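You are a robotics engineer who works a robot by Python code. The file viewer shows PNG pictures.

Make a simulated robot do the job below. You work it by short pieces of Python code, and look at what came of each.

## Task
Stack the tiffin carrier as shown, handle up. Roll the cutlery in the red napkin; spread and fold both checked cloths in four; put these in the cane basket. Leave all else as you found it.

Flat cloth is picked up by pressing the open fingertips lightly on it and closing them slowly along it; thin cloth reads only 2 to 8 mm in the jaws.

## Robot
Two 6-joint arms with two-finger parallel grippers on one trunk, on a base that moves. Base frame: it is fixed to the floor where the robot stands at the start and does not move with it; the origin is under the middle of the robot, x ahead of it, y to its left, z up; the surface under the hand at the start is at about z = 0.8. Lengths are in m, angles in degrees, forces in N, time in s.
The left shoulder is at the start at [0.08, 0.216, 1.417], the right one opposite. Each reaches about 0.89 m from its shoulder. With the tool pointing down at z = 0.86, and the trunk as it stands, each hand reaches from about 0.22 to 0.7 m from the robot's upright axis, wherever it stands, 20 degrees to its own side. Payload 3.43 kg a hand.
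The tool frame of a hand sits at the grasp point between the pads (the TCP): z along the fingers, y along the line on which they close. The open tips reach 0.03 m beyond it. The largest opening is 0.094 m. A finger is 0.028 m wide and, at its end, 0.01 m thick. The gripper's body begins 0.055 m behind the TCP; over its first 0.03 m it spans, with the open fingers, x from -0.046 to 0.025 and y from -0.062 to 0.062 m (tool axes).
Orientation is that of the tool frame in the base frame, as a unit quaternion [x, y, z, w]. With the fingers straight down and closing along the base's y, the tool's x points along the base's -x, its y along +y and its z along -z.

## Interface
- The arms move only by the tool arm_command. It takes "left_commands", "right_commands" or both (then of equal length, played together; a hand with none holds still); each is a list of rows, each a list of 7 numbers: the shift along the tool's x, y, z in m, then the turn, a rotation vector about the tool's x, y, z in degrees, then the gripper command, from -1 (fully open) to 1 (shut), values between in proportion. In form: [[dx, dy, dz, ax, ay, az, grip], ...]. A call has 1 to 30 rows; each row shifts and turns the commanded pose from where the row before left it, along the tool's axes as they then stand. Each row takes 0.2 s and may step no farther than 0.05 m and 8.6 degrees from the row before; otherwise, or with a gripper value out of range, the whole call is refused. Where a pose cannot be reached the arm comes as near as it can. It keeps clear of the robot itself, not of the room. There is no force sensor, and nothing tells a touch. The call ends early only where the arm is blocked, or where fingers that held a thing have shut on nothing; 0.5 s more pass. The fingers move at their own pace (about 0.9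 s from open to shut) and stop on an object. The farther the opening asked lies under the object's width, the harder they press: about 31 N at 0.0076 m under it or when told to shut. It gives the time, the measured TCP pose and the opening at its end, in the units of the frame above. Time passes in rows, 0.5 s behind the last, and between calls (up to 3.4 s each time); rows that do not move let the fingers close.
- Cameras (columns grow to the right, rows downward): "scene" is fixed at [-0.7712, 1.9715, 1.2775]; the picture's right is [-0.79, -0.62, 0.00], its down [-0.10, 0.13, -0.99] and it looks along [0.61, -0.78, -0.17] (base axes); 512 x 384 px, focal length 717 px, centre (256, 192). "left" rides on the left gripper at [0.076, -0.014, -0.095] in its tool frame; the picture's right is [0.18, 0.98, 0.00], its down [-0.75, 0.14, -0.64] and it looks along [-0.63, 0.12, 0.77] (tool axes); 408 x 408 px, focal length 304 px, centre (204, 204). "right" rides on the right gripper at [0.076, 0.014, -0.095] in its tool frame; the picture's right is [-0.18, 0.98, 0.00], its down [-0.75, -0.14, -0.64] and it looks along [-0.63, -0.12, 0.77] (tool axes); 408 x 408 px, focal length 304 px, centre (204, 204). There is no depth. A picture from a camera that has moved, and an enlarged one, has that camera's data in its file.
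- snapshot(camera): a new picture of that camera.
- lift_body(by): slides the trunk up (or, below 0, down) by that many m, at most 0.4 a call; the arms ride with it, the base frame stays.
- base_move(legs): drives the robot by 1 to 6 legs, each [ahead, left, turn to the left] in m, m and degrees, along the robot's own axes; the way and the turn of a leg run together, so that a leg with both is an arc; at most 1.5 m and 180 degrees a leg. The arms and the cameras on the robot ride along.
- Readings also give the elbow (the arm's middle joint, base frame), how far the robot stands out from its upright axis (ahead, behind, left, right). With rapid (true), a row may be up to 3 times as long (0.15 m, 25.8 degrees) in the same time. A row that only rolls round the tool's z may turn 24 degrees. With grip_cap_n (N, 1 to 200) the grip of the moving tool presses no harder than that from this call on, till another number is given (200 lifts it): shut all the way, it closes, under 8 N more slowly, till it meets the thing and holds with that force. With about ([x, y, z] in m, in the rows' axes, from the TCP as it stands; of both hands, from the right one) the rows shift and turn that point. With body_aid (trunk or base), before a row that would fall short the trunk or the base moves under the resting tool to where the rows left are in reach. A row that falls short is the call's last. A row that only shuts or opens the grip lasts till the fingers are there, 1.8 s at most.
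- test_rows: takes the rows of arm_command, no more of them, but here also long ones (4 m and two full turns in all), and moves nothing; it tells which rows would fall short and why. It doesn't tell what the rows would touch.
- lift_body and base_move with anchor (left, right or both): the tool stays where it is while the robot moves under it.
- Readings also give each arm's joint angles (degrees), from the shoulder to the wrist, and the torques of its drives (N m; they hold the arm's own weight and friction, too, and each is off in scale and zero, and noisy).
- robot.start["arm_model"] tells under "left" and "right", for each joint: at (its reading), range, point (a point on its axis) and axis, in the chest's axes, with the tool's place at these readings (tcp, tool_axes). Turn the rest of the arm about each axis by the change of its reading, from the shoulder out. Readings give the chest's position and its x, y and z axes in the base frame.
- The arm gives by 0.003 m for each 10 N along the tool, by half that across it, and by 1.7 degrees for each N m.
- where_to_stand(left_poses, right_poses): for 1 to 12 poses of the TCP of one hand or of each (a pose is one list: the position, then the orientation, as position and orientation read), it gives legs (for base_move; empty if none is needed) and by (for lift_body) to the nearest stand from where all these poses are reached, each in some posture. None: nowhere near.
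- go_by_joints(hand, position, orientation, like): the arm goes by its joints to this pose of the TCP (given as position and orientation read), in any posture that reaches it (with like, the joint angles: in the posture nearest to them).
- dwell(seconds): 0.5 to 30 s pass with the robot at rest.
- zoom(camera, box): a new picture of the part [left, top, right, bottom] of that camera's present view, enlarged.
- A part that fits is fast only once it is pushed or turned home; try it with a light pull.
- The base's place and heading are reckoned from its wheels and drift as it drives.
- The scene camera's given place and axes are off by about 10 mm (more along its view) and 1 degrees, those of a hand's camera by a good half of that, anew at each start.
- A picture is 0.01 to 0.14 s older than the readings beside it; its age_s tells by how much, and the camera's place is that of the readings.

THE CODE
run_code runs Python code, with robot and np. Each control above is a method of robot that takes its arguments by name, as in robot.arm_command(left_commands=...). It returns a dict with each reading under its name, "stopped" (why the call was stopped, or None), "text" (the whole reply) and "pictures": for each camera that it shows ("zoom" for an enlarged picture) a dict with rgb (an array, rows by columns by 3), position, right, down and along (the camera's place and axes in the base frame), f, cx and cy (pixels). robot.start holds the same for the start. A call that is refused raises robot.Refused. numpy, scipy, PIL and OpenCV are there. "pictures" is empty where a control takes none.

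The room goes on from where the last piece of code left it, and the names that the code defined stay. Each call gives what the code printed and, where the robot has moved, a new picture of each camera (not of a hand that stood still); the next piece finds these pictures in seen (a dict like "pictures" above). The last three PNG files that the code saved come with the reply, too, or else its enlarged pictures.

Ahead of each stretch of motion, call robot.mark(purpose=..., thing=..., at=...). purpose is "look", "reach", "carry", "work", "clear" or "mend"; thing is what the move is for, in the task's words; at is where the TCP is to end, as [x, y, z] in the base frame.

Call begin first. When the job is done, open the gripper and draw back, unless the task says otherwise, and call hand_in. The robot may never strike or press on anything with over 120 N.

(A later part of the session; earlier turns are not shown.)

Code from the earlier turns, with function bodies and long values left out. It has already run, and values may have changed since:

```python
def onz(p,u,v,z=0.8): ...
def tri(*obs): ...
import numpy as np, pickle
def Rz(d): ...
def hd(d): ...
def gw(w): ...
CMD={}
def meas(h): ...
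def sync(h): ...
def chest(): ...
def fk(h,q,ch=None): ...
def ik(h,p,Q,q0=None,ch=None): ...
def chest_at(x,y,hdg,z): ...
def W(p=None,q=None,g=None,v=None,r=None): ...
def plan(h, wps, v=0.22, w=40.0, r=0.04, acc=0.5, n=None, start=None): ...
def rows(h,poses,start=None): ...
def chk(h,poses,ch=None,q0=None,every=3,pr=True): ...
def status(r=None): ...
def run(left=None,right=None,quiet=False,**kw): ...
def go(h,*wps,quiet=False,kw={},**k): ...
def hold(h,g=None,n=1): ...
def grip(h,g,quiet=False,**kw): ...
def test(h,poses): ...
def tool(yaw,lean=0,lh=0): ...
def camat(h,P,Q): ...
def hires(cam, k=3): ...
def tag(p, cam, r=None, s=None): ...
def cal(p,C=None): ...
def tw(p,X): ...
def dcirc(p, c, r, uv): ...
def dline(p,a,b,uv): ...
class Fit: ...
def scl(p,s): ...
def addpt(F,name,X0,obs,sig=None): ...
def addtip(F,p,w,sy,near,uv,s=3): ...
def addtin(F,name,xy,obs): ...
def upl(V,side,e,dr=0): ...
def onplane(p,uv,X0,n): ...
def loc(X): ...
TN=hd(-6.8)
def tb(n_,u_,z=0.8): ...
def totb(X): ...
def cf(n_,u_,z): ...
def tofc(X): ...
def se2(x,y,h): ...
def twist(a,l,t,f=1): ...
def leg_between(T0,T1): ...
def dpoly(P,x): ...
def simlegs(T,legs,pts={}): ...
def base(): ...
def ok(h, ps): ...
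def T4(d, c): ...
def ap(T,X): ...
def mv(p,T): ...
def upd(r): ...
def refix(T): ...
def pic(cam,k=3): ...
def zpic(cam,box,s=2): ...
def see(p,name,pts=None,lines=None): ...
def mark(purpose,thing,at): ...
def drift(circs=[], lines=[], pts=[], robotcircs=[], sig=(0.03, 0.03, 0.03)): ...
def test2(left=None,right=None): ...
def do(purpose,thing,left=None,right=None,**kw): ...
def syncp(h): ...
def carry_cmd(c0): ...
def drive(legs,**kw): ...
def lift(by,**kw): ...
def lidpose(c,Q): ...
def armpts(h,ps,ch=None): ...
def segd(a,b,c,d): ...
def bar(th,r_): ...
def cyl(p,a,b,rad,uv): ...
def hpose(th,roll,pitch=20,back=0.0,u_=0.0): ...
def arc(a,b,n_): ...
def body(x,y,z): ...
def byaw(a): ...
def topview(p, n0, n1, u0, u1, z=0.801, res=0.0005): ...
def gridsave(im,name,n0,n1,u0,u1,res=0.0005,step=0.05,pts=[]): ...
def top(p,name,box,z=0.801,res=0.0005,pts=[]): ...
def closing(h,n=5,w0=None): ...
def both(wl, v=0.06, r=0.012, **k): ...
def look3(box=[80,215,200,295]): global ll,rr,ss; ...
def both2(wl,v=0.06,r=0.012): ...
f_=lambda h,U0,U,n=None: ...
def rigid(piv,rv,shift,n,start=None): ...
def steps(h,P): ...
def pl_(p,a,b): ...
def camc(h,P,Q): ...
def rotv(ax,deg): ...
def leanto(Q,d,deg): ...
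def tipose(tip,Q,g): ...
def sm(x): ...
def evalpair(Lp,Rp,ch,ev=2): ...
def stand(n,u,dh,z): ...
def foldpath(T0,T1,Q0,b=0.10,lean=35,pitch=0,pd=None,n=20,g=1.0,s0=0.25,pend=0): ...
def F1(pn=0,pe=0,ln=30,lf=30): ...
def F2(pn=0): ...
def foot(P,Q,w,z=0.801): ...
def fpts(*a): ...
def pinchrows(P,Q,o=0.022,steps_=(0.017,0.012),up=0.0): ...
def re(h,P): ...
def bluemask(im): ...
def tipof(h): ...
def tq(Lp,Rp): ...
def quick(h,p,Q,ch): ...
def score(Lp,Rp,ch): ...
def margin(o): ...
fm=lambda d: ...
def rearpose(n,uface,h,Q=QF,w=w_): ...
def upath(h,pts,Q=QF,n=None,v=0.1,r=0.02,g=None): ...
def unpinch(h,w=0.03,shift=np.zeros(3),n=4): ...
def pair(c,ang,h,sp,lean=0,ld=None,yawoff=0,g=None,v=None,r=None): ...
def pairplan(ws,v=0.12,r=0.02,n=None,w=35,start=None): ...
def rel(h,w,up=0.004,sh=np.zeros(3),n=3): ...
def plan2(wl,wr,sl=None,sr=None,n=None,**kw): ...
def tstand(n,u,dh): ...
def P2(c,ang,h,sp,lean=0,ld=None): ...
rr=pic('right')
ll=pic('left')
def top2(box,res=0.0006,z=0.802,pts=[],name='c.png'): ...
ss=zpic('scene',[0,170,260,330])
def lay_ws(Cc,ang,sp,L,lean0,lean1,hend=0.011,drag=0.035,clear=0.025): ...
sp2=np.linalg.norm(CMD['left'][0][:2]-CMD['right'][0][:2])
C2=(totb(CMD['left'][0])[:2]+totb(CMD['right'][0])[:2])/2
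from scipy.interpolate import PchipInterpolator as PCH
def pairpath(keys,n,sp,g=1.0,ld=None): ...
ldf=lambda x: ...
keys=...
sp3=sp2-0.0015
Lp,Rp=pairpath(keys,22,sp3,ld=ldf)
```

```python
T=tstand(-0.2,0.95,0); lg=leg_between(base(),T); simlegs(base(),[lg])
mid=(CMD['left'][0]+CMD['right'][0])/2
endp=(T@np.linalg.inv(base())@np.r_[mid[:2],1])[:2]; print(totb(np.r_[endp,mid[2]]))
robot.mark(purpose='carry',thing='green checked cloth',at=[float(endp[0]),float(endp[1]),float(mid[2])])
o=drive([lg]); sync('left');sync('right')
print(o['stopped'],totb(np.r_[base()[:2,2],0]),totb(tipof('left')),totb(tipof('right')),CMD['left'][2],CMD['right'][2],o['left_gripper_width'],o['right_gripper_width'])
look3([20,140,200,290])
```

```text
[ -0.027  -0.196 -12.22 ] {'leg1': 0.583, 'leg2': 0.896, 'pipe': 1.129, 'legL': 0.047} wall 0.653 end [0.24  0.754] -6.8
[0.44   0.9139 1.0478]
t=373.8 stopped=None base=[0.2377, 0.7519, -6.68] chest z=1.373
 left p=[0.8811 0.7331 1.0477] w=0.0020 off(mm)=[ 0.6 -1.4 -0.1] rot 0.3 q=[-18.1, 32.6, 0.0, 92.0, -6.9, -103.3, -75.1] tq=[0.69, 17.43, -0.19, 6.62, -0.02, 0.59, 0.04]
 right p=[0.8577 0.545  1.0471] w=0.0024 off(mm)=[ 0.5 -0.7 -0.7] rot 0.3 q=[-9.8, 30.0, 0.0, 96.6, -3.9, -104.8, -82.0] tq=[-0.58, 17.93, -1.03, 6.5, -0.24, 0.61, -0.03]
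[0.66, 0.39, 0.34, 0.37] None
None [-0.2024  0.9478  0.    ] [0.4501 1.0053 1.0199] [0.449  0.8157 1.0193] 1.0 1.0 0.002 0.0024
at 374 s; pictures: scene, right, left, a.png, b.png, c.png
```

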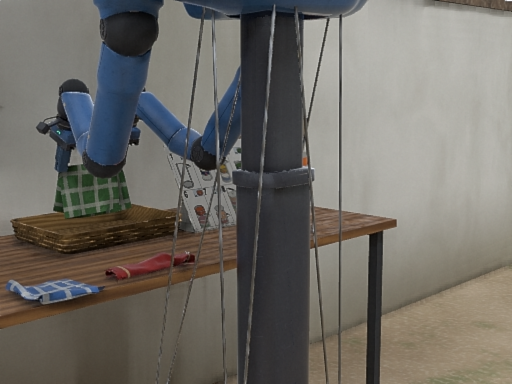

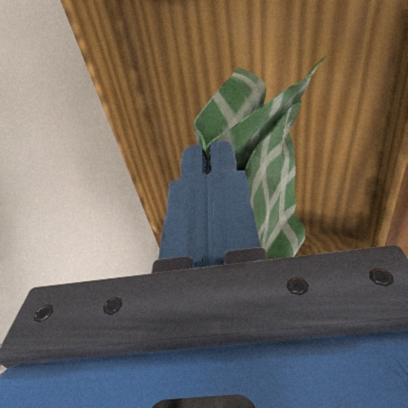

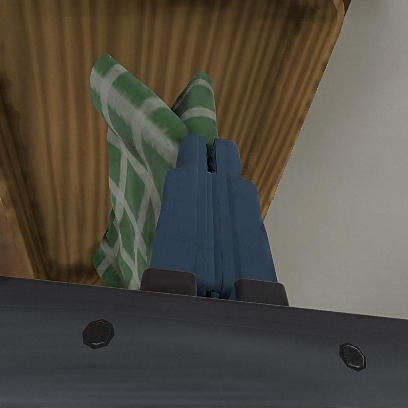

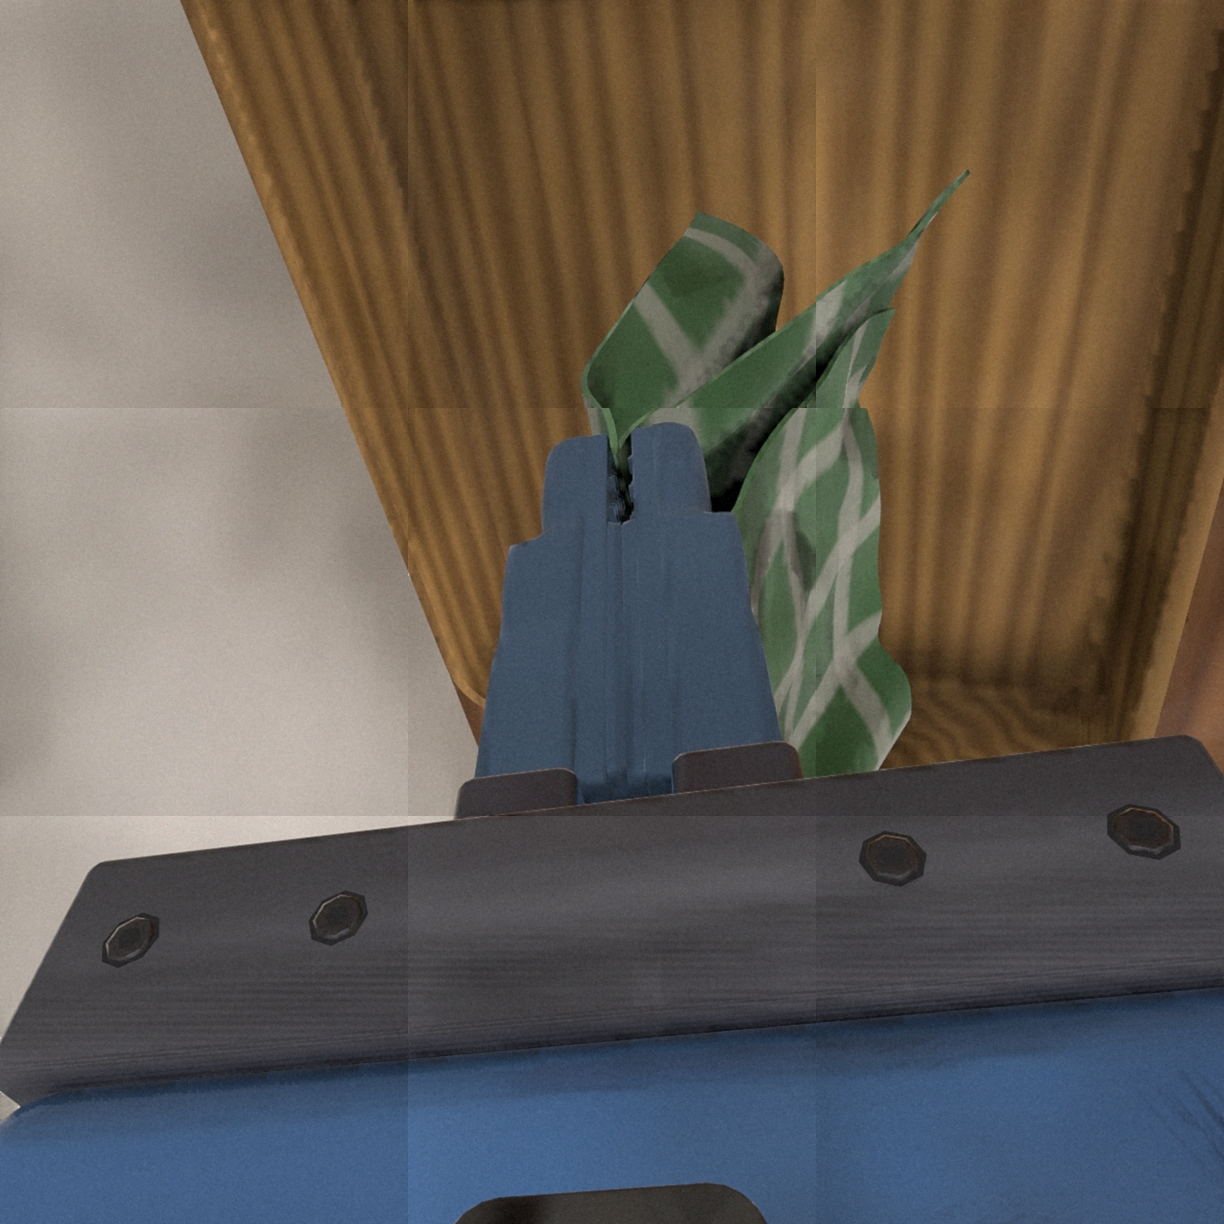

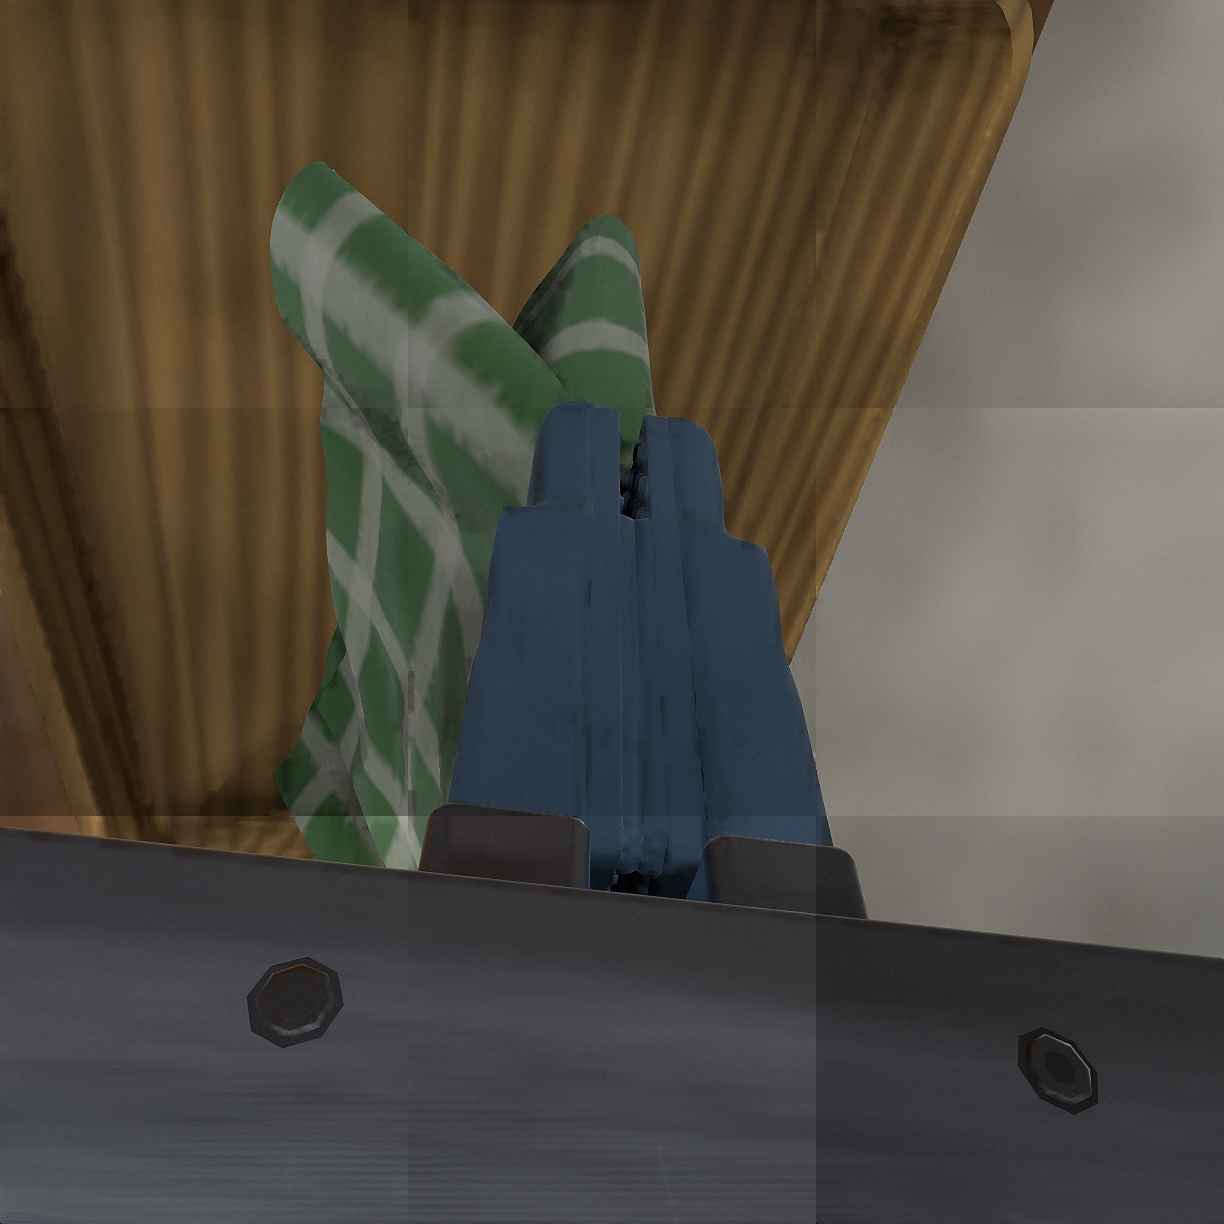

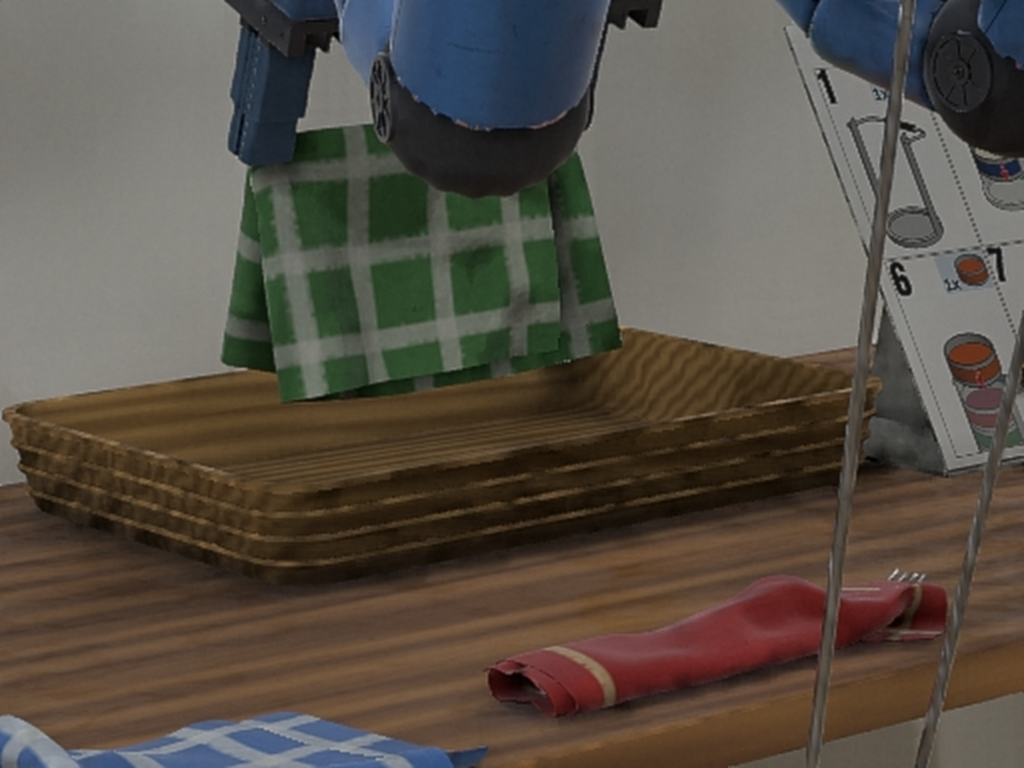

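```python
top2((0.3,0.7,0.6,1.12),res=0.0009,z=0.806,name='d.png')
# rim points
for nm,p,pts in (('L far rim',ll,[(1030,70),(890,415),(792,660)]),('L near rim',ll,[(0,605),(80,820)]),('R far rim',rr,[(185,0),(455,685)]),('R near rim',rr,[(1220,385),(1155,735)])):
    print(nm,[totb(onz(cal(p),u,v,0.858))[:2] for u,v in pts])
print('L left rim',totb(onz(cal(ll),1025,0,0.858))[:2],'R leftrim corner',totb(onz(cal(rr),475,705,0.858))[:2])
for nm,p,pts in (('L far floor',ll,[(880,50),(818,240),(740,480)]),('L near floor',ll,[(0,215),(60,500),(145,800)]),('R far floor',rr,[(335,20),(400,185),(500,480)]),('R near floor',rr,[(1215,60),(1160,330),(1090,680)]),('R left floor',rr,[(920,680),(1080,690)]),('L right floor',ll,[(170,825),(290,815)])):
    print(nm,[totb(onz(cal(p),u,v,0.806))[:2] for u,v in pts])
X,e=tri((cal(ll),274,776),(cal(rr),968,172));print('near low R corner',totb(X),e)
X,e=tri((cal(ll),320,162),(cal(ss),281,402));print('near L corner',totb(X),e)
X,e=tri((cal(ll),605,215),(cal(ss),222,362));print('far L corner',totb(X),e)
```

```text
L far rim [array([0.6583, 1.0503]), array([0.6589, 0.923 ]), array([0.6604, 0.7819])]
L near rim [array([0.3311, 0.8667]), array([0.3348, 0.7557])]
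R far rim [array([0.6592, 0.7404]), array([0.6569, 1.0558])]
R near rim [array([0.3396, 0.8748]), array([0.3313, 1.0188])]
L left rim [0.6449 1.0682] R leftrim corner [0.6484 1.0694]
L far floor [array([0.6364, 1.0433]), array([0.6352, 0.9752]), array([0.6335, 0.8596])]
L near floor [array([0.3489, 0.9692]), array([0.3466, 0.8704]), array([0.3515, 0.6988])]
R far floor [array([0.6415, 0.7566]), array([0.6345, 0.8155]), array([0.6273, 0.9563])]
R near floor [array([0.3517, 0.8019]), array([0.3515, 0.881 ]), array([0.3505, 1.0427])]
R left floor [array([0.422 , 1.0563]), array([0.3536, 1.0495])]
L right floor [array([0.3598, 0.6766]), array([0.416 , 0.6663])]
near low R corner [0.407  0.8028 0.8925] [0.0016234797916484694, 0.0016234797916485275]
near L corner [0.4282 1.0143 0.8864] [0.0016902954546550997, 0.0016902954546551372]
far L corner [0.4971 1.0103 0.8992] [0.001704492298594177, 0.0017044922985943998]
at 374 s; pictures: t1.png, t2.png, d.png
```

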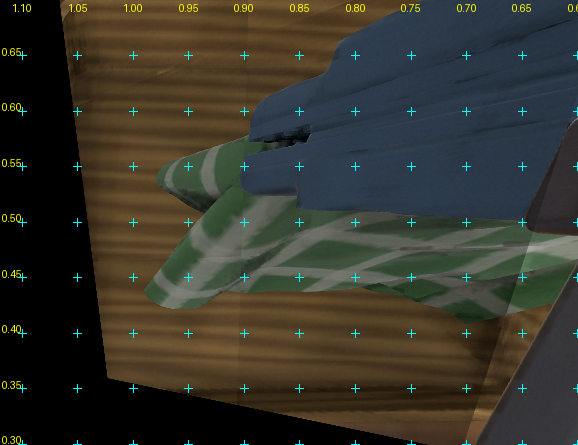

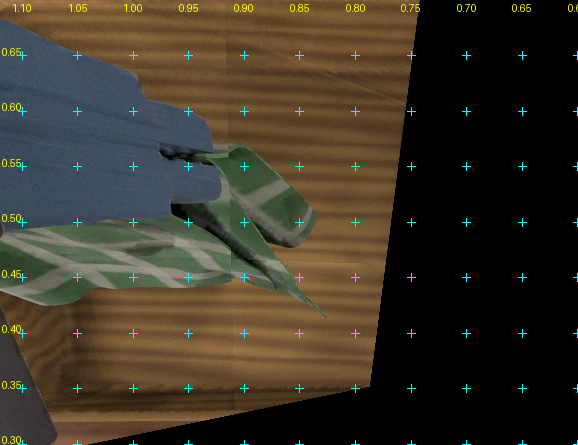

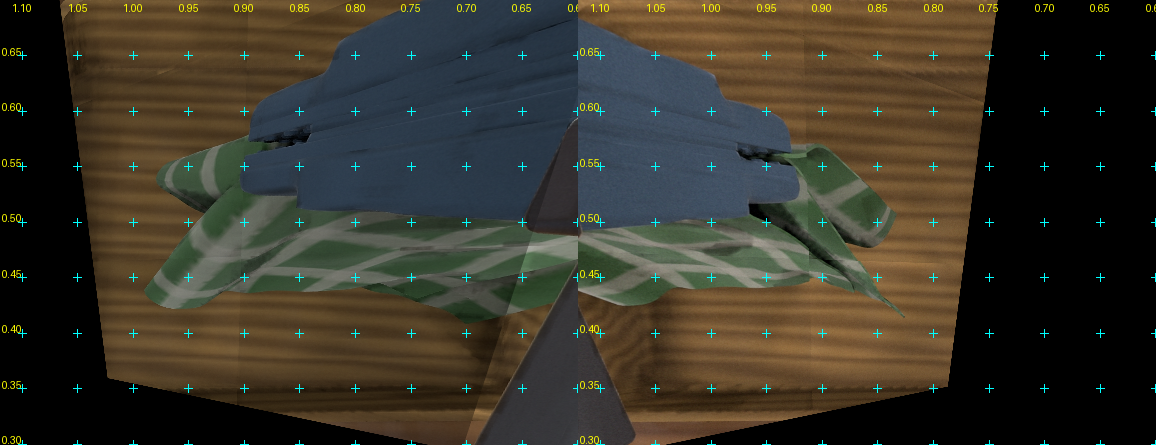

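```python
llA,rrA=ll,rr
sp3=np.linalg.norm(CMD['left'][0]-CMD['right'][0]); c0=(totb(tipof('left'))+totb(tipof('right')))/2; print(sp3,c0)
keysB=[(0,c0[0],c0[1],0.3,0.2196,22),(0.3,0.51,0.922,0,0.215,26),(0.65,0.58,0.933,0,0.192,31),(1,0.602,0.935,0,0.152,33)]
Lp,Rp=pairpath(keysB,11,sp3)
print(evalpair(Lp,Rp,chest(),ev=1),fm(score(Lp,Rp,chest())),tq(Lp,Rp),steps('left',Lp),steps('right',Rp))
if tq(Lp,Rp)[0]:
    o=do('carry','green checked cloth',left=Lp,right=Rp,grip_cap_n=20)
    look3([0,140,180,290])
```

```text
0.18955086388618747 [0.4495 0.9105 1.0196]
({'left': (0.0, 1), 'right': (0.0, 1)}, 'arm gap 0.190 hand gap 0.190', 'q6min', [-100, -102], 'q4max', [89, 93], 'q4min', [48, 51]) {'q1L': 17.376, 'q1R': 10.319, 'D': 0.651, 'q6': 95.117, 'gap': 0.19} (True, '') (np.float64(0.02152856449564642), np.float64(1.4712351357009454)) (np.float64(0.02152856449564642), np.float64(1.4712351357009454))
t=377.6 stopped=None base=[0.2378, 0.7523, -6.68] chest z=1.373
 left p=[1.0305 0.7409 0.9761] w=0.0020 off(mm)=[ 0.6  0.9 -1.1] rot 0.3 q=[-12.6, 47.6, 0.0, 47.7, -7.4, -63.3, -76.0] tq=[-0.23, 21.36, -0.18, 8.07, -0.14, 0.82, 0.06]
 right p=[1.0074 0.5539 0.9774] w=0.0024 off(mm)=[-0.1  2.1  0.2] rot 0.4 q=[-10.2, 46.1, 0.0, 50.9, -6.0, -64.8, -79.0] tq=[0.48, 23.3, -0.59, 8.37, -0.21, 0.77, -0.09]
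at 378 s; pictures: scene, right, left, a.png, b.png, c.png
```

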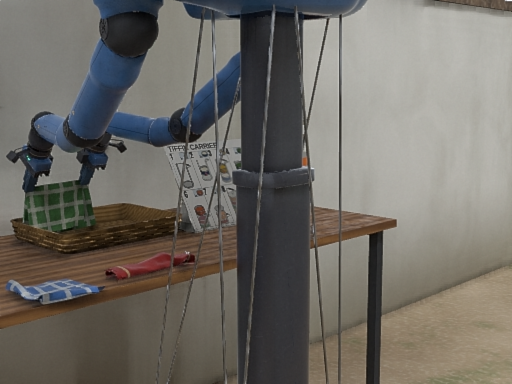

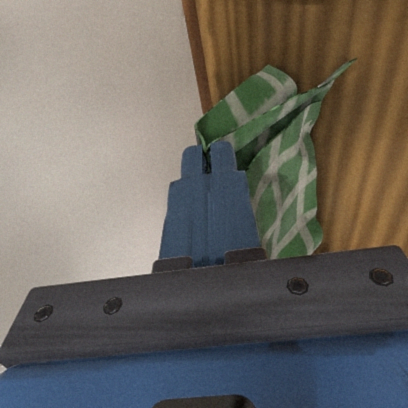

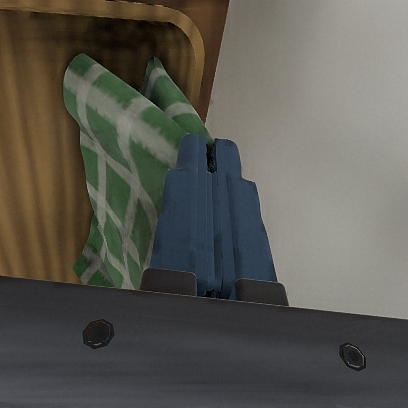

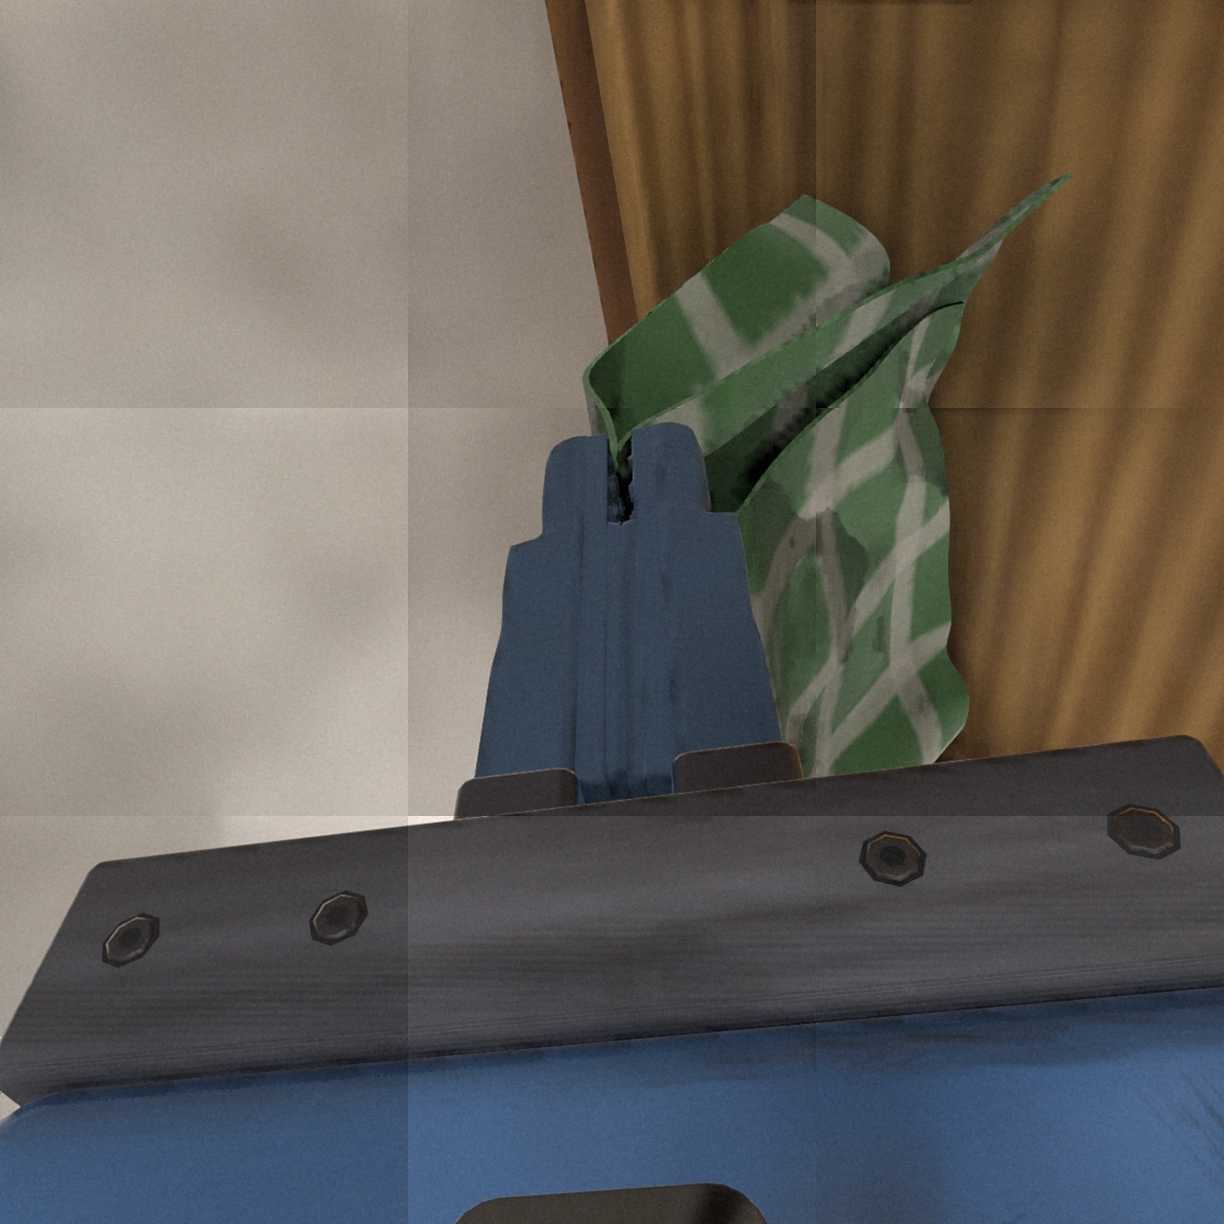

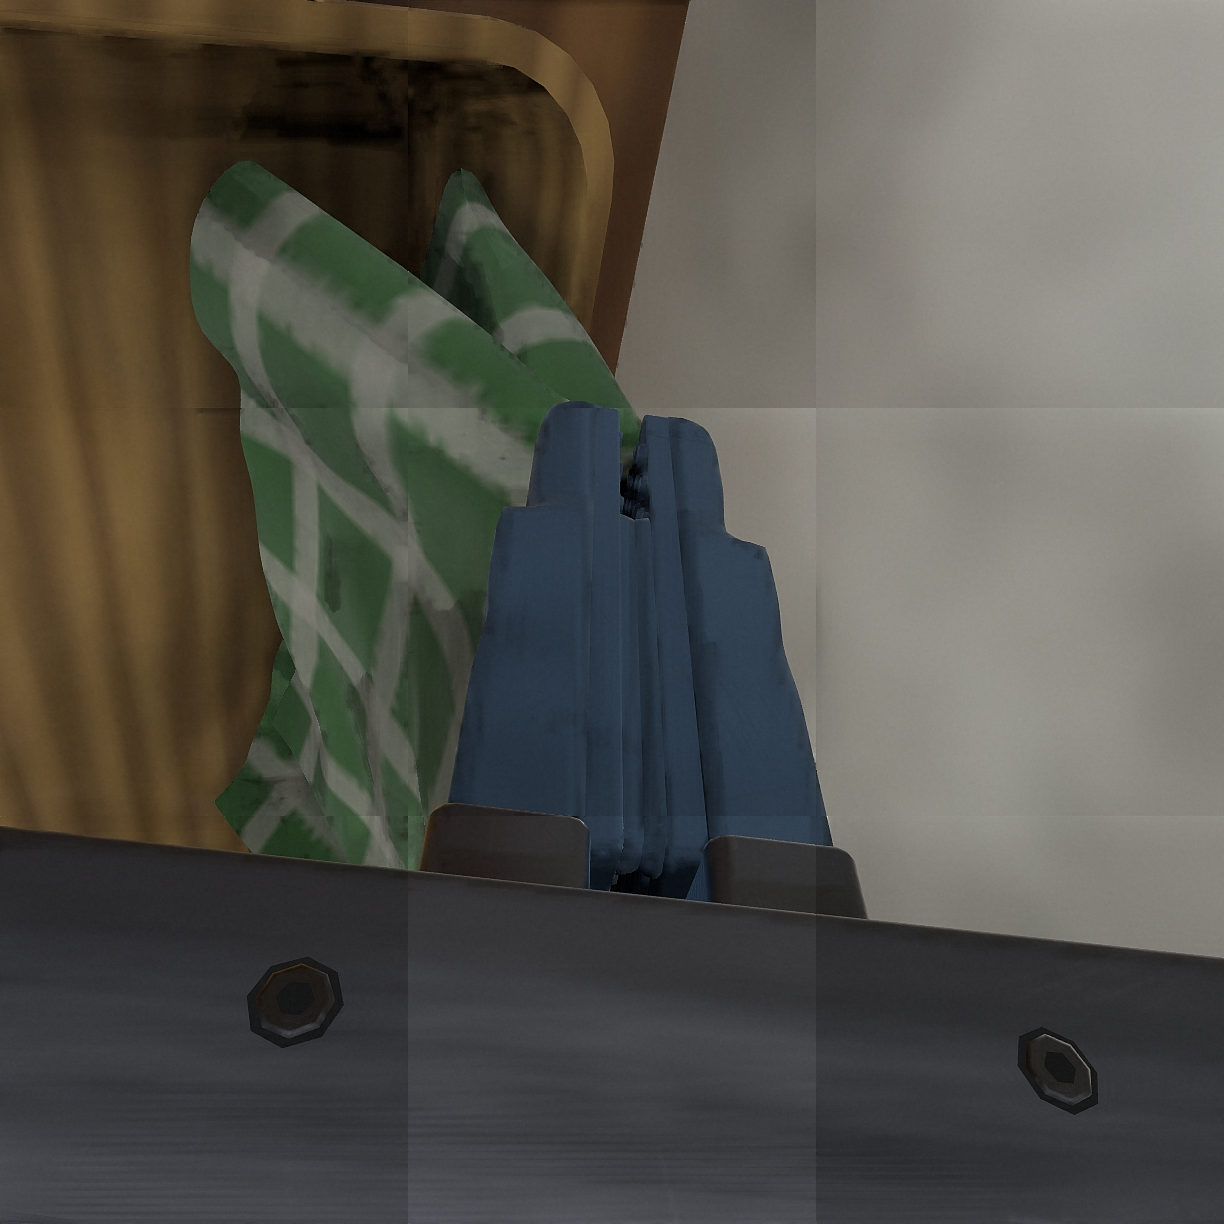

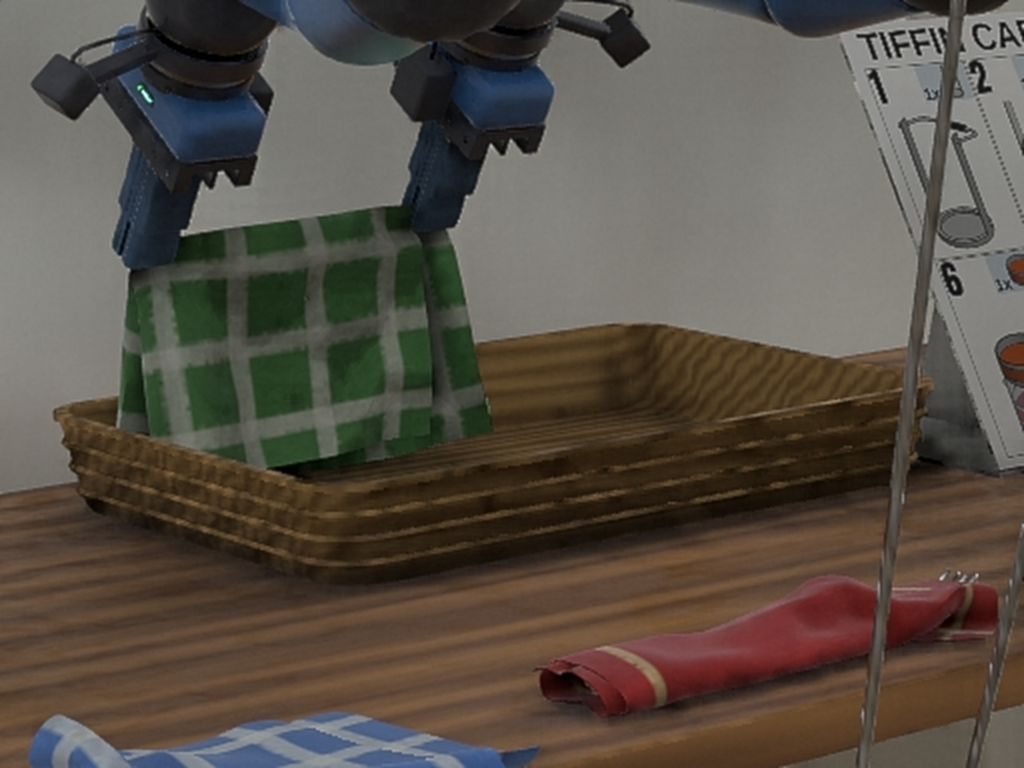

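```python
def prof(p,z,n0,n1,u0,u1):
    im=np.array(topview(p,n0,n1,u0,u1,z,0.0005)).astype(float)
    g_=im.mean(axis=(1,2)); from scipy.ndimage import gaussian_filter1d as gf
    return gf(g_,1.5)-gf(g_,20)
for nm,p,q,box in (('R',rrA,rr,(0.50,0.54,0.765,0.795)),('R2',rrA,rr,(0.5,0.58,0.77,0.79)),('L',llA,ll,(0.46,0.56,1.0,1.02))):
    zs=np.arange(0.795,0.825,0.001); cs=[]
    for z in zs:
        a,b=prof(p,z,*box),prof(q,z,*box); cs.append(np.corrcoef(a,b)[0,1])
    print(nm,zs[np.argmax(cs)],np.round(cs,2))
X,e=tri((cal(ll),215,803),(cal(rr),1071,176));print('near low R corner',totb(X),e)
top2((0.42,0.7,0.7,1.12),res=0.0007,z=0.806,name='d.png')
```

```text
numpy/lib/_function_base_impl.py:3065: RuntimeWarning: invalid value encountered in divide
  c /= stddev[:, None]
numpy/lib/_function_base_impl.py:3066: RuntimeWarning: invalid value encountered in divide
  c /= stddev[None, :]
R 0.795 [nan nan nan nan nan nan nan nan nan nan nan nan nan nan nan nan nan nan
 nan nan nan nan nan nan nan nan nan nan nan nan]
R2 0.795 [nan nan nan nan nan nan nan nan nan nan nan nan nan nan nan nan nan nan
 nan nan nan nan nan nan nan nan nan nan nan nan]
L 0.809 [-0.11 -0.07 -0.02  0.02  0.06  0.11  0.14  0.18  0.21  0.24  0.27  0.29
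  0.3   0.31  0.31  0.31  0.31  0.29  0.28  0.26  0.23  0.21  0.17  0.14
  0.11  0.07  0.04  0.   -0.03 -0.05]
near low R corner [0.5612 0.8288 0.824 ] [0.00037544902609998104, 0.0003754490261001097]
at 378 s; pictures: t1.png, t2.png, d.png
```

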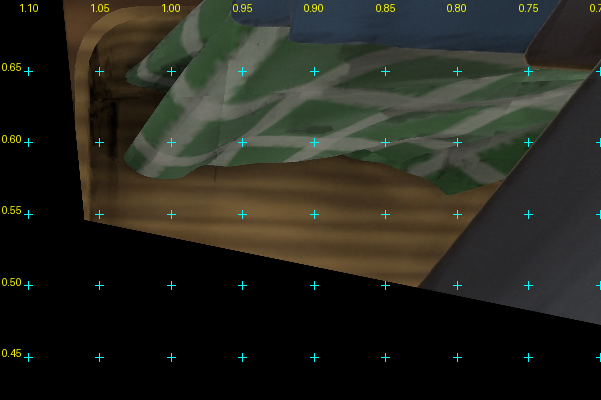

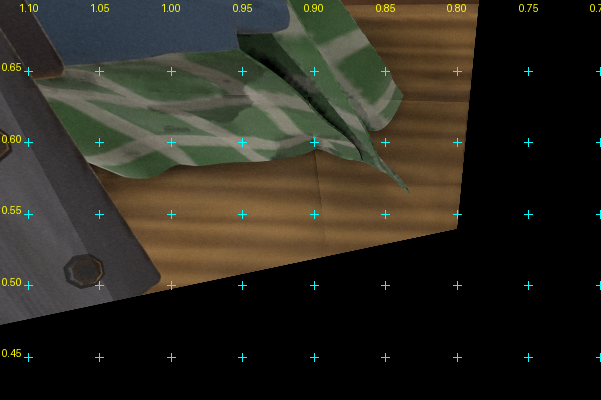

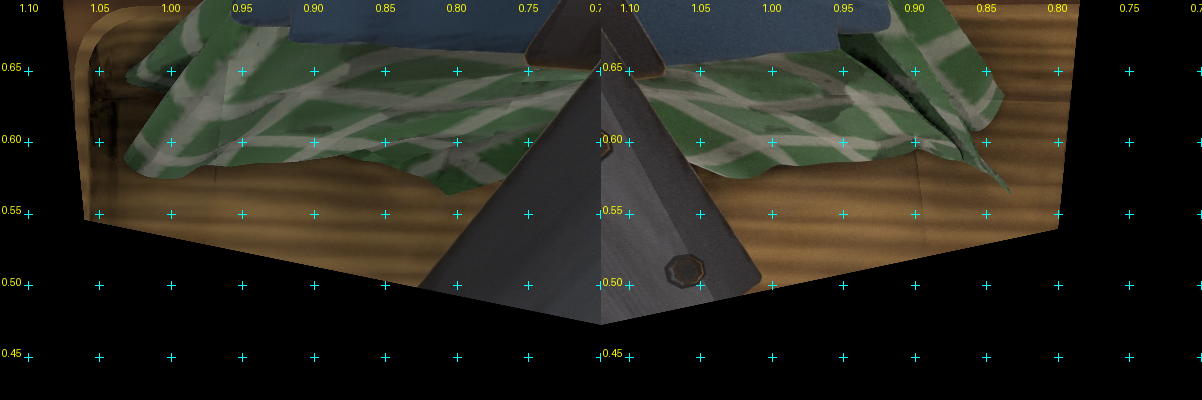

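```python
keysC=[(0,0.602,0.935,0,0.152,33),(0.14,0.600,0.935,0,0.134,33),(0.25,0.585,0.935,0,0.124,32),(0.45,0.552,0.935,0,0.110,31),(0.85,0.482,0.935,0,0.045,27),(1,0.458,0.935,0,0.024,26)]
Lp,Rp=pairpath(keysC,15,sp3)
print(evalpair(Lp,Rp,chest(),ev=1),fm(score(Lp,Rp,chest())),tq(Lp,Rp),steps('left',Lp),steps('right',Rp))
o=do('carry','green checked cloth',left=Lp[:8],right=Rp[:8],grip_cap_n=20)
look3([0,140,180,290])
```

```text
({'left': (0.0, 3), 'right': (0.0, 3)}, 'arm gap 0.190 hand gap 0.190', 'q6min', [-69, -69], 'q4max', [70, 72], 'q4min', [46, 49]) {'q1L': 15.921, 'q1R': 12.56, 'D': 0.656, 'q6': 62.687, 'gap': 0.19} (True, '') (np.float64(0.016742921407810144), np.float64(0.7550293728602491)) (np.float64(0.016742921407810144), np.float64(0.7550293728602491))
t=379.8 stopped=None base=[0.2378, 0.7523, -6.68] chest z=1.373
 left p=[0.9681 0.7482 0.9249] w=0.0020 off(mm)=[ 0.9  0.7 -0.9] rot 0.2 q=[-14.0, 35.2, 0.0, 62.3, -7.4, -68.1, -75.1] tq=[0.19, 18.59, -0.11, 7.54, -0.07, 0.69, 0.03]
 right p=[0.9446 0.561  0.9257] w=0.0024 off(mm)=[-0.1  1.7 -0.1] rot 0.3 q=[-11.2, 33.6, 0.0, 65.1, -5.9, -68.8, -78.4] tq=[0.19, 20.81, -0.11, 7.65, -0.26, 0.71, -0.05]
at 380 s; pictures: scene, right, left, a.png, b.png, c.png
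```

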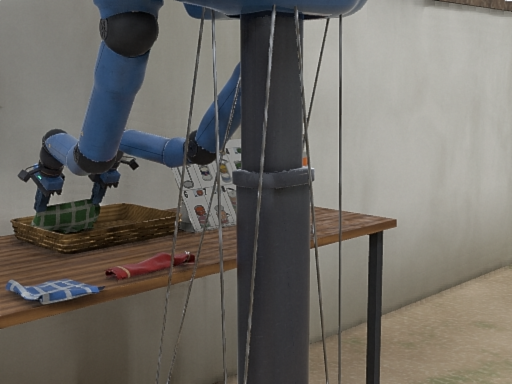

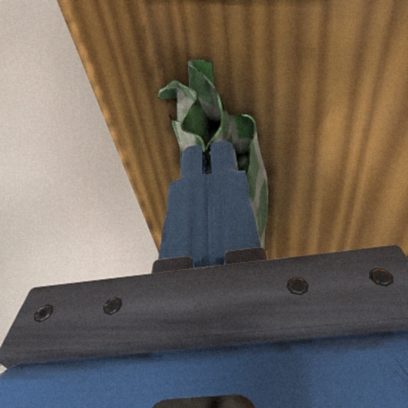

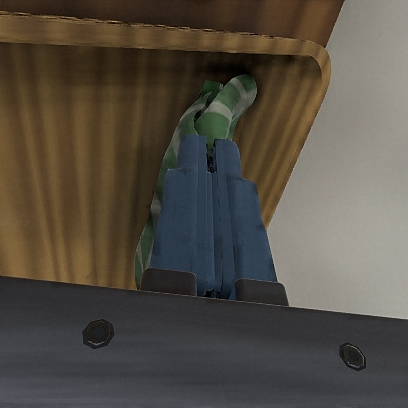

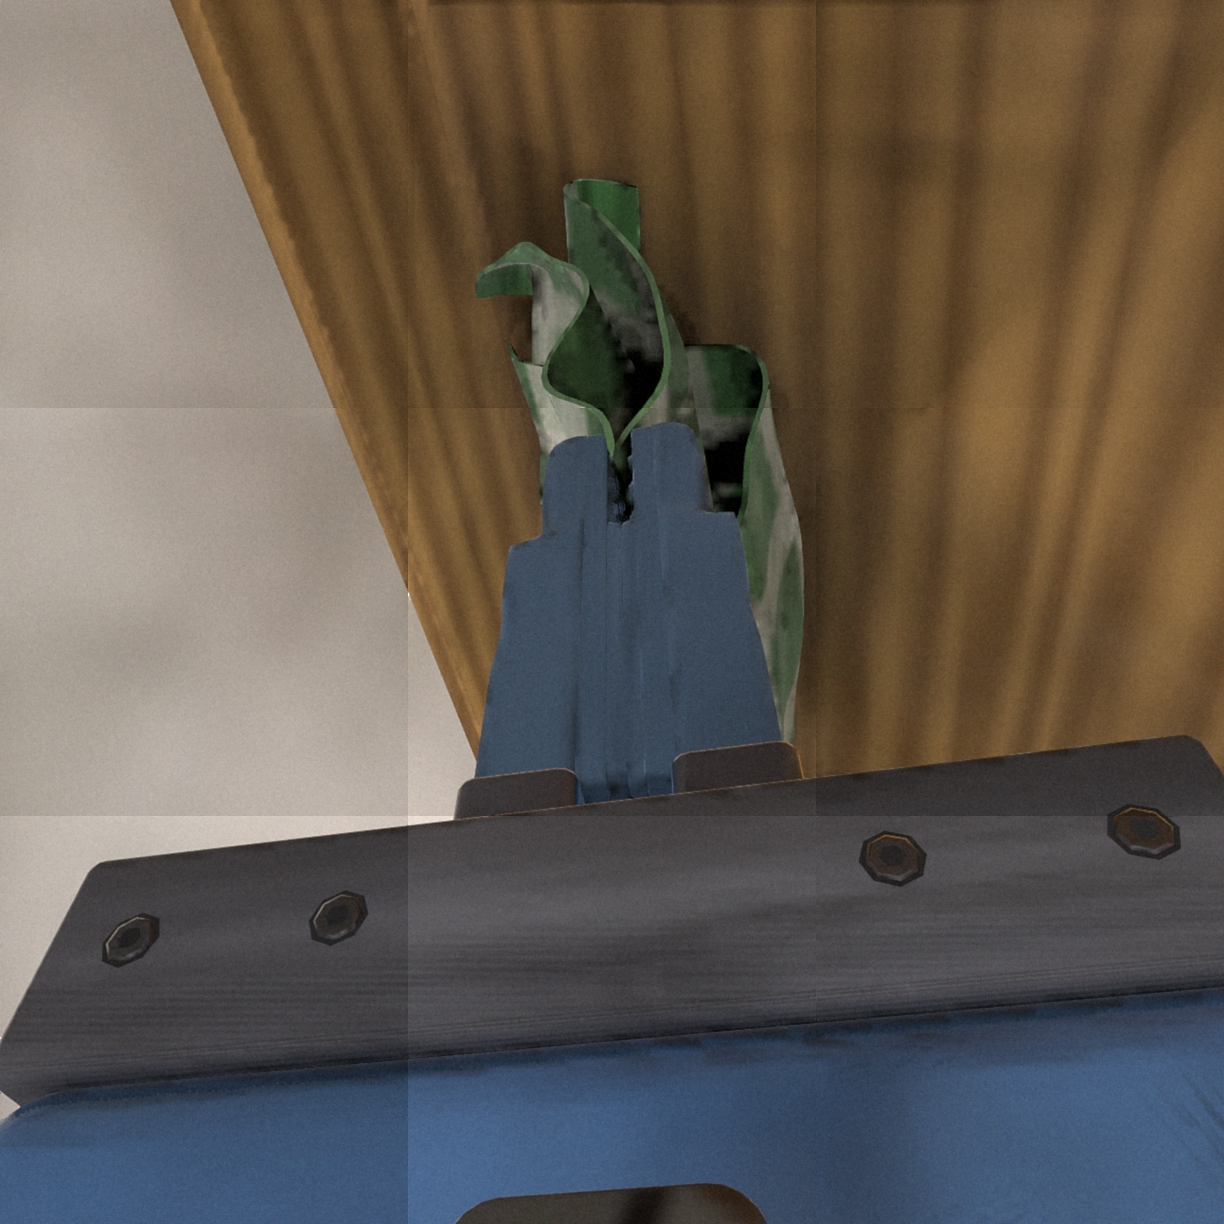

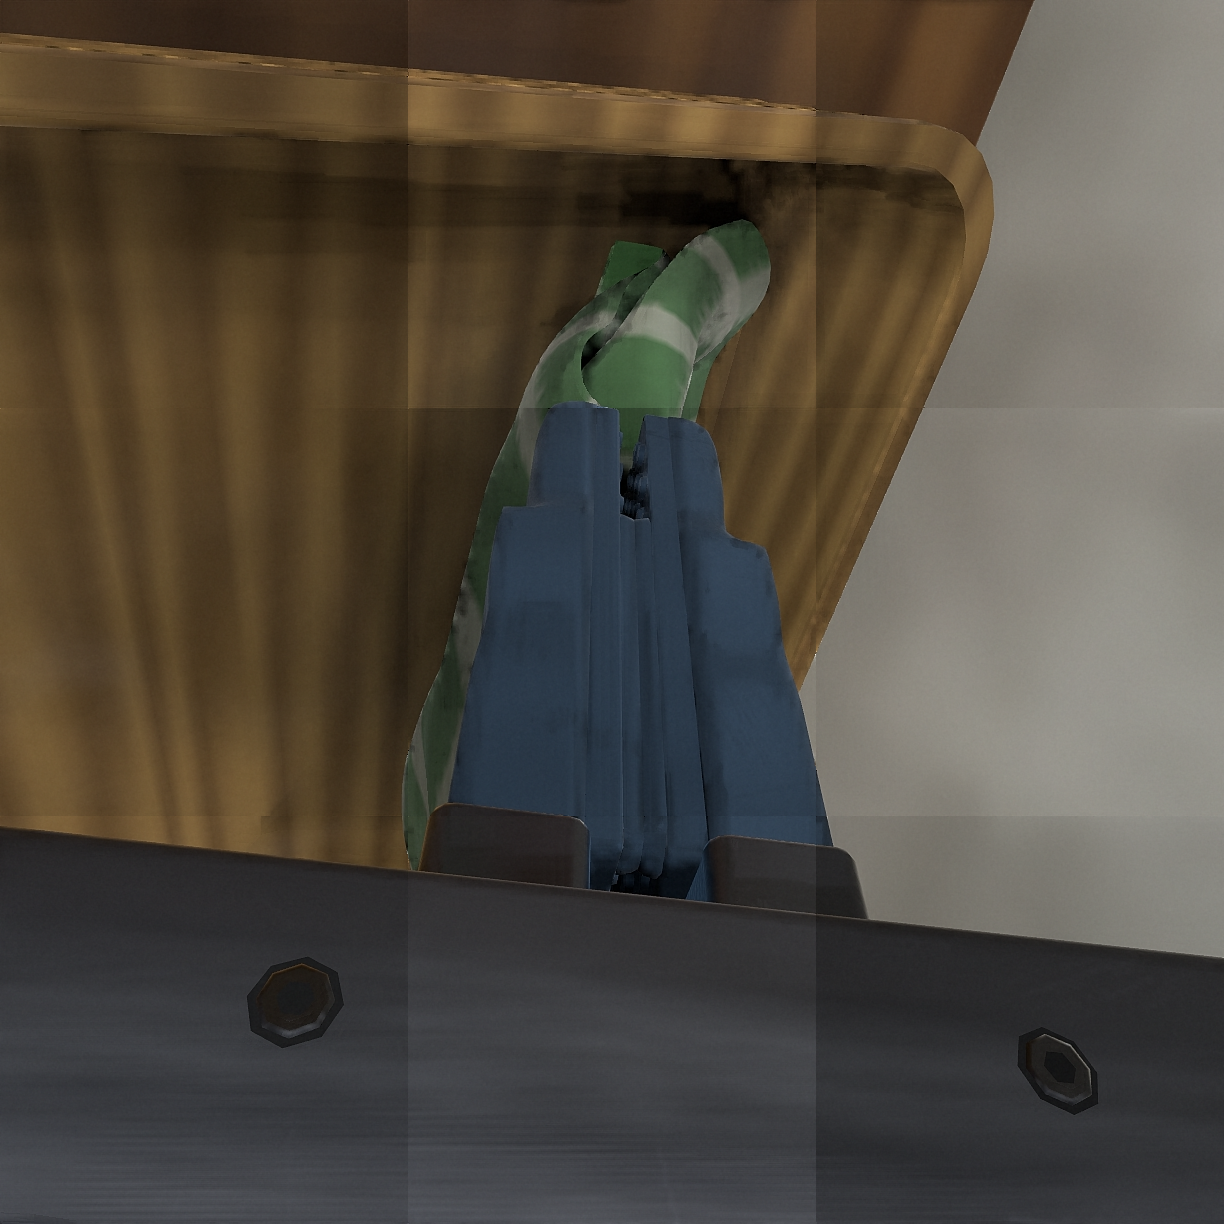

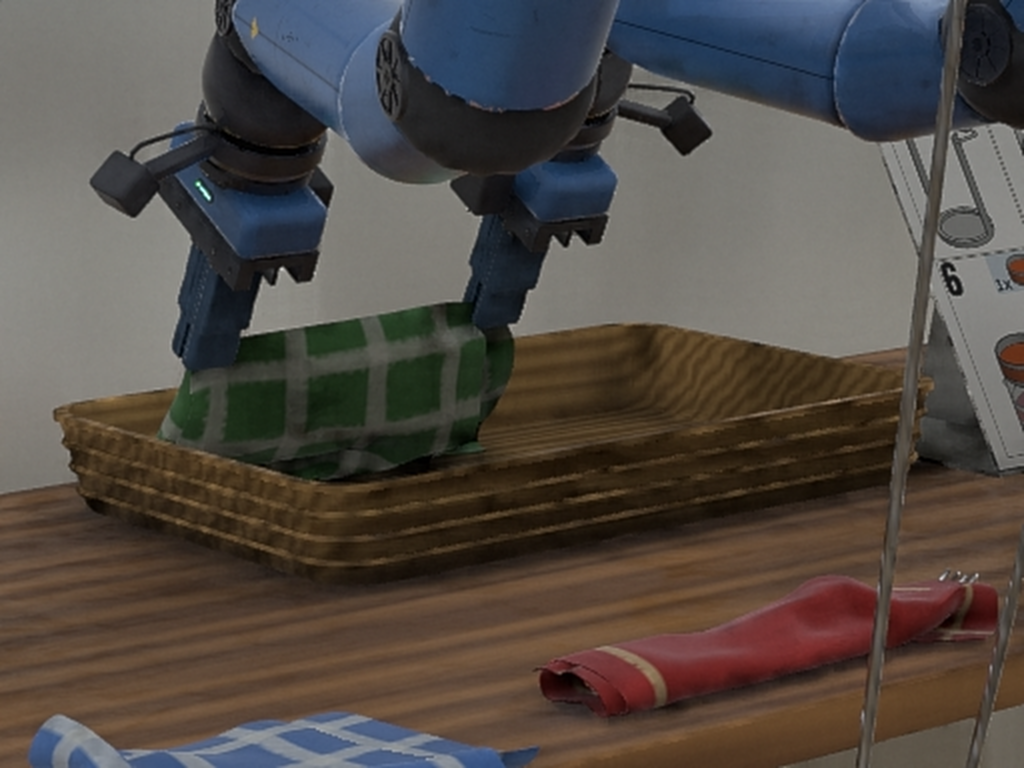

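```python
c0=(totb(tipof('left'))+totb(tipof('right')))/2; print(c0)
keysD=[(0,c0[0],0.935,0,c0[2]-0.8,30.3),(0.4,0.515,0.935,0,0.112,28),(1,0.478,0.935,0,0.112,25)]
Lp,Rp=pairpath(keysD,5,sp3)
print(tq(Lp,Rp),steps('left',Lp),steps('right',Rp))
o=do('carry','green checked cloth',left=Lp,right=Rp,grip_cap_n=20)
look3([0,160,160,290])
```

```text
[0.5376 0.935  0.8999]
(True, '') (np.float64(0.013534849023116101), np.float64(1.2062813239911712)) (np.float64(0.013534849023116101), np.float64(1.2062813239911712))
t=381.4 stopped=None base=[0.2378, 0.7523, -6.68] chest z=1.373
 left p=[0.9099 0.7549 0.9392] w=0.0020 off(mm)=[-0.5  0.6  0. ] rot 0.1 q=[-15.1, 28.1, 0.0, 78.4, -6.4, -82.3, -75.4] tq=[0.24, 16.79, -0.03, 7.49, -0.01, 0.64, 0.03]
 right p=[0.8877 0.5676 0.9398] w=0.0024 off(mm)=[-0.3  1.5  0.6] rot 0.3 q=[-12.1, 27.1, 0.0, 80.2, -5.0, -83.0, -78.4] tq=[0.13, 19.56, -0.83, 7.52, -0.18, 0.74, -0.11]
at 382 s; pictures: scene, right, left, a.png, b.png, c.png
```

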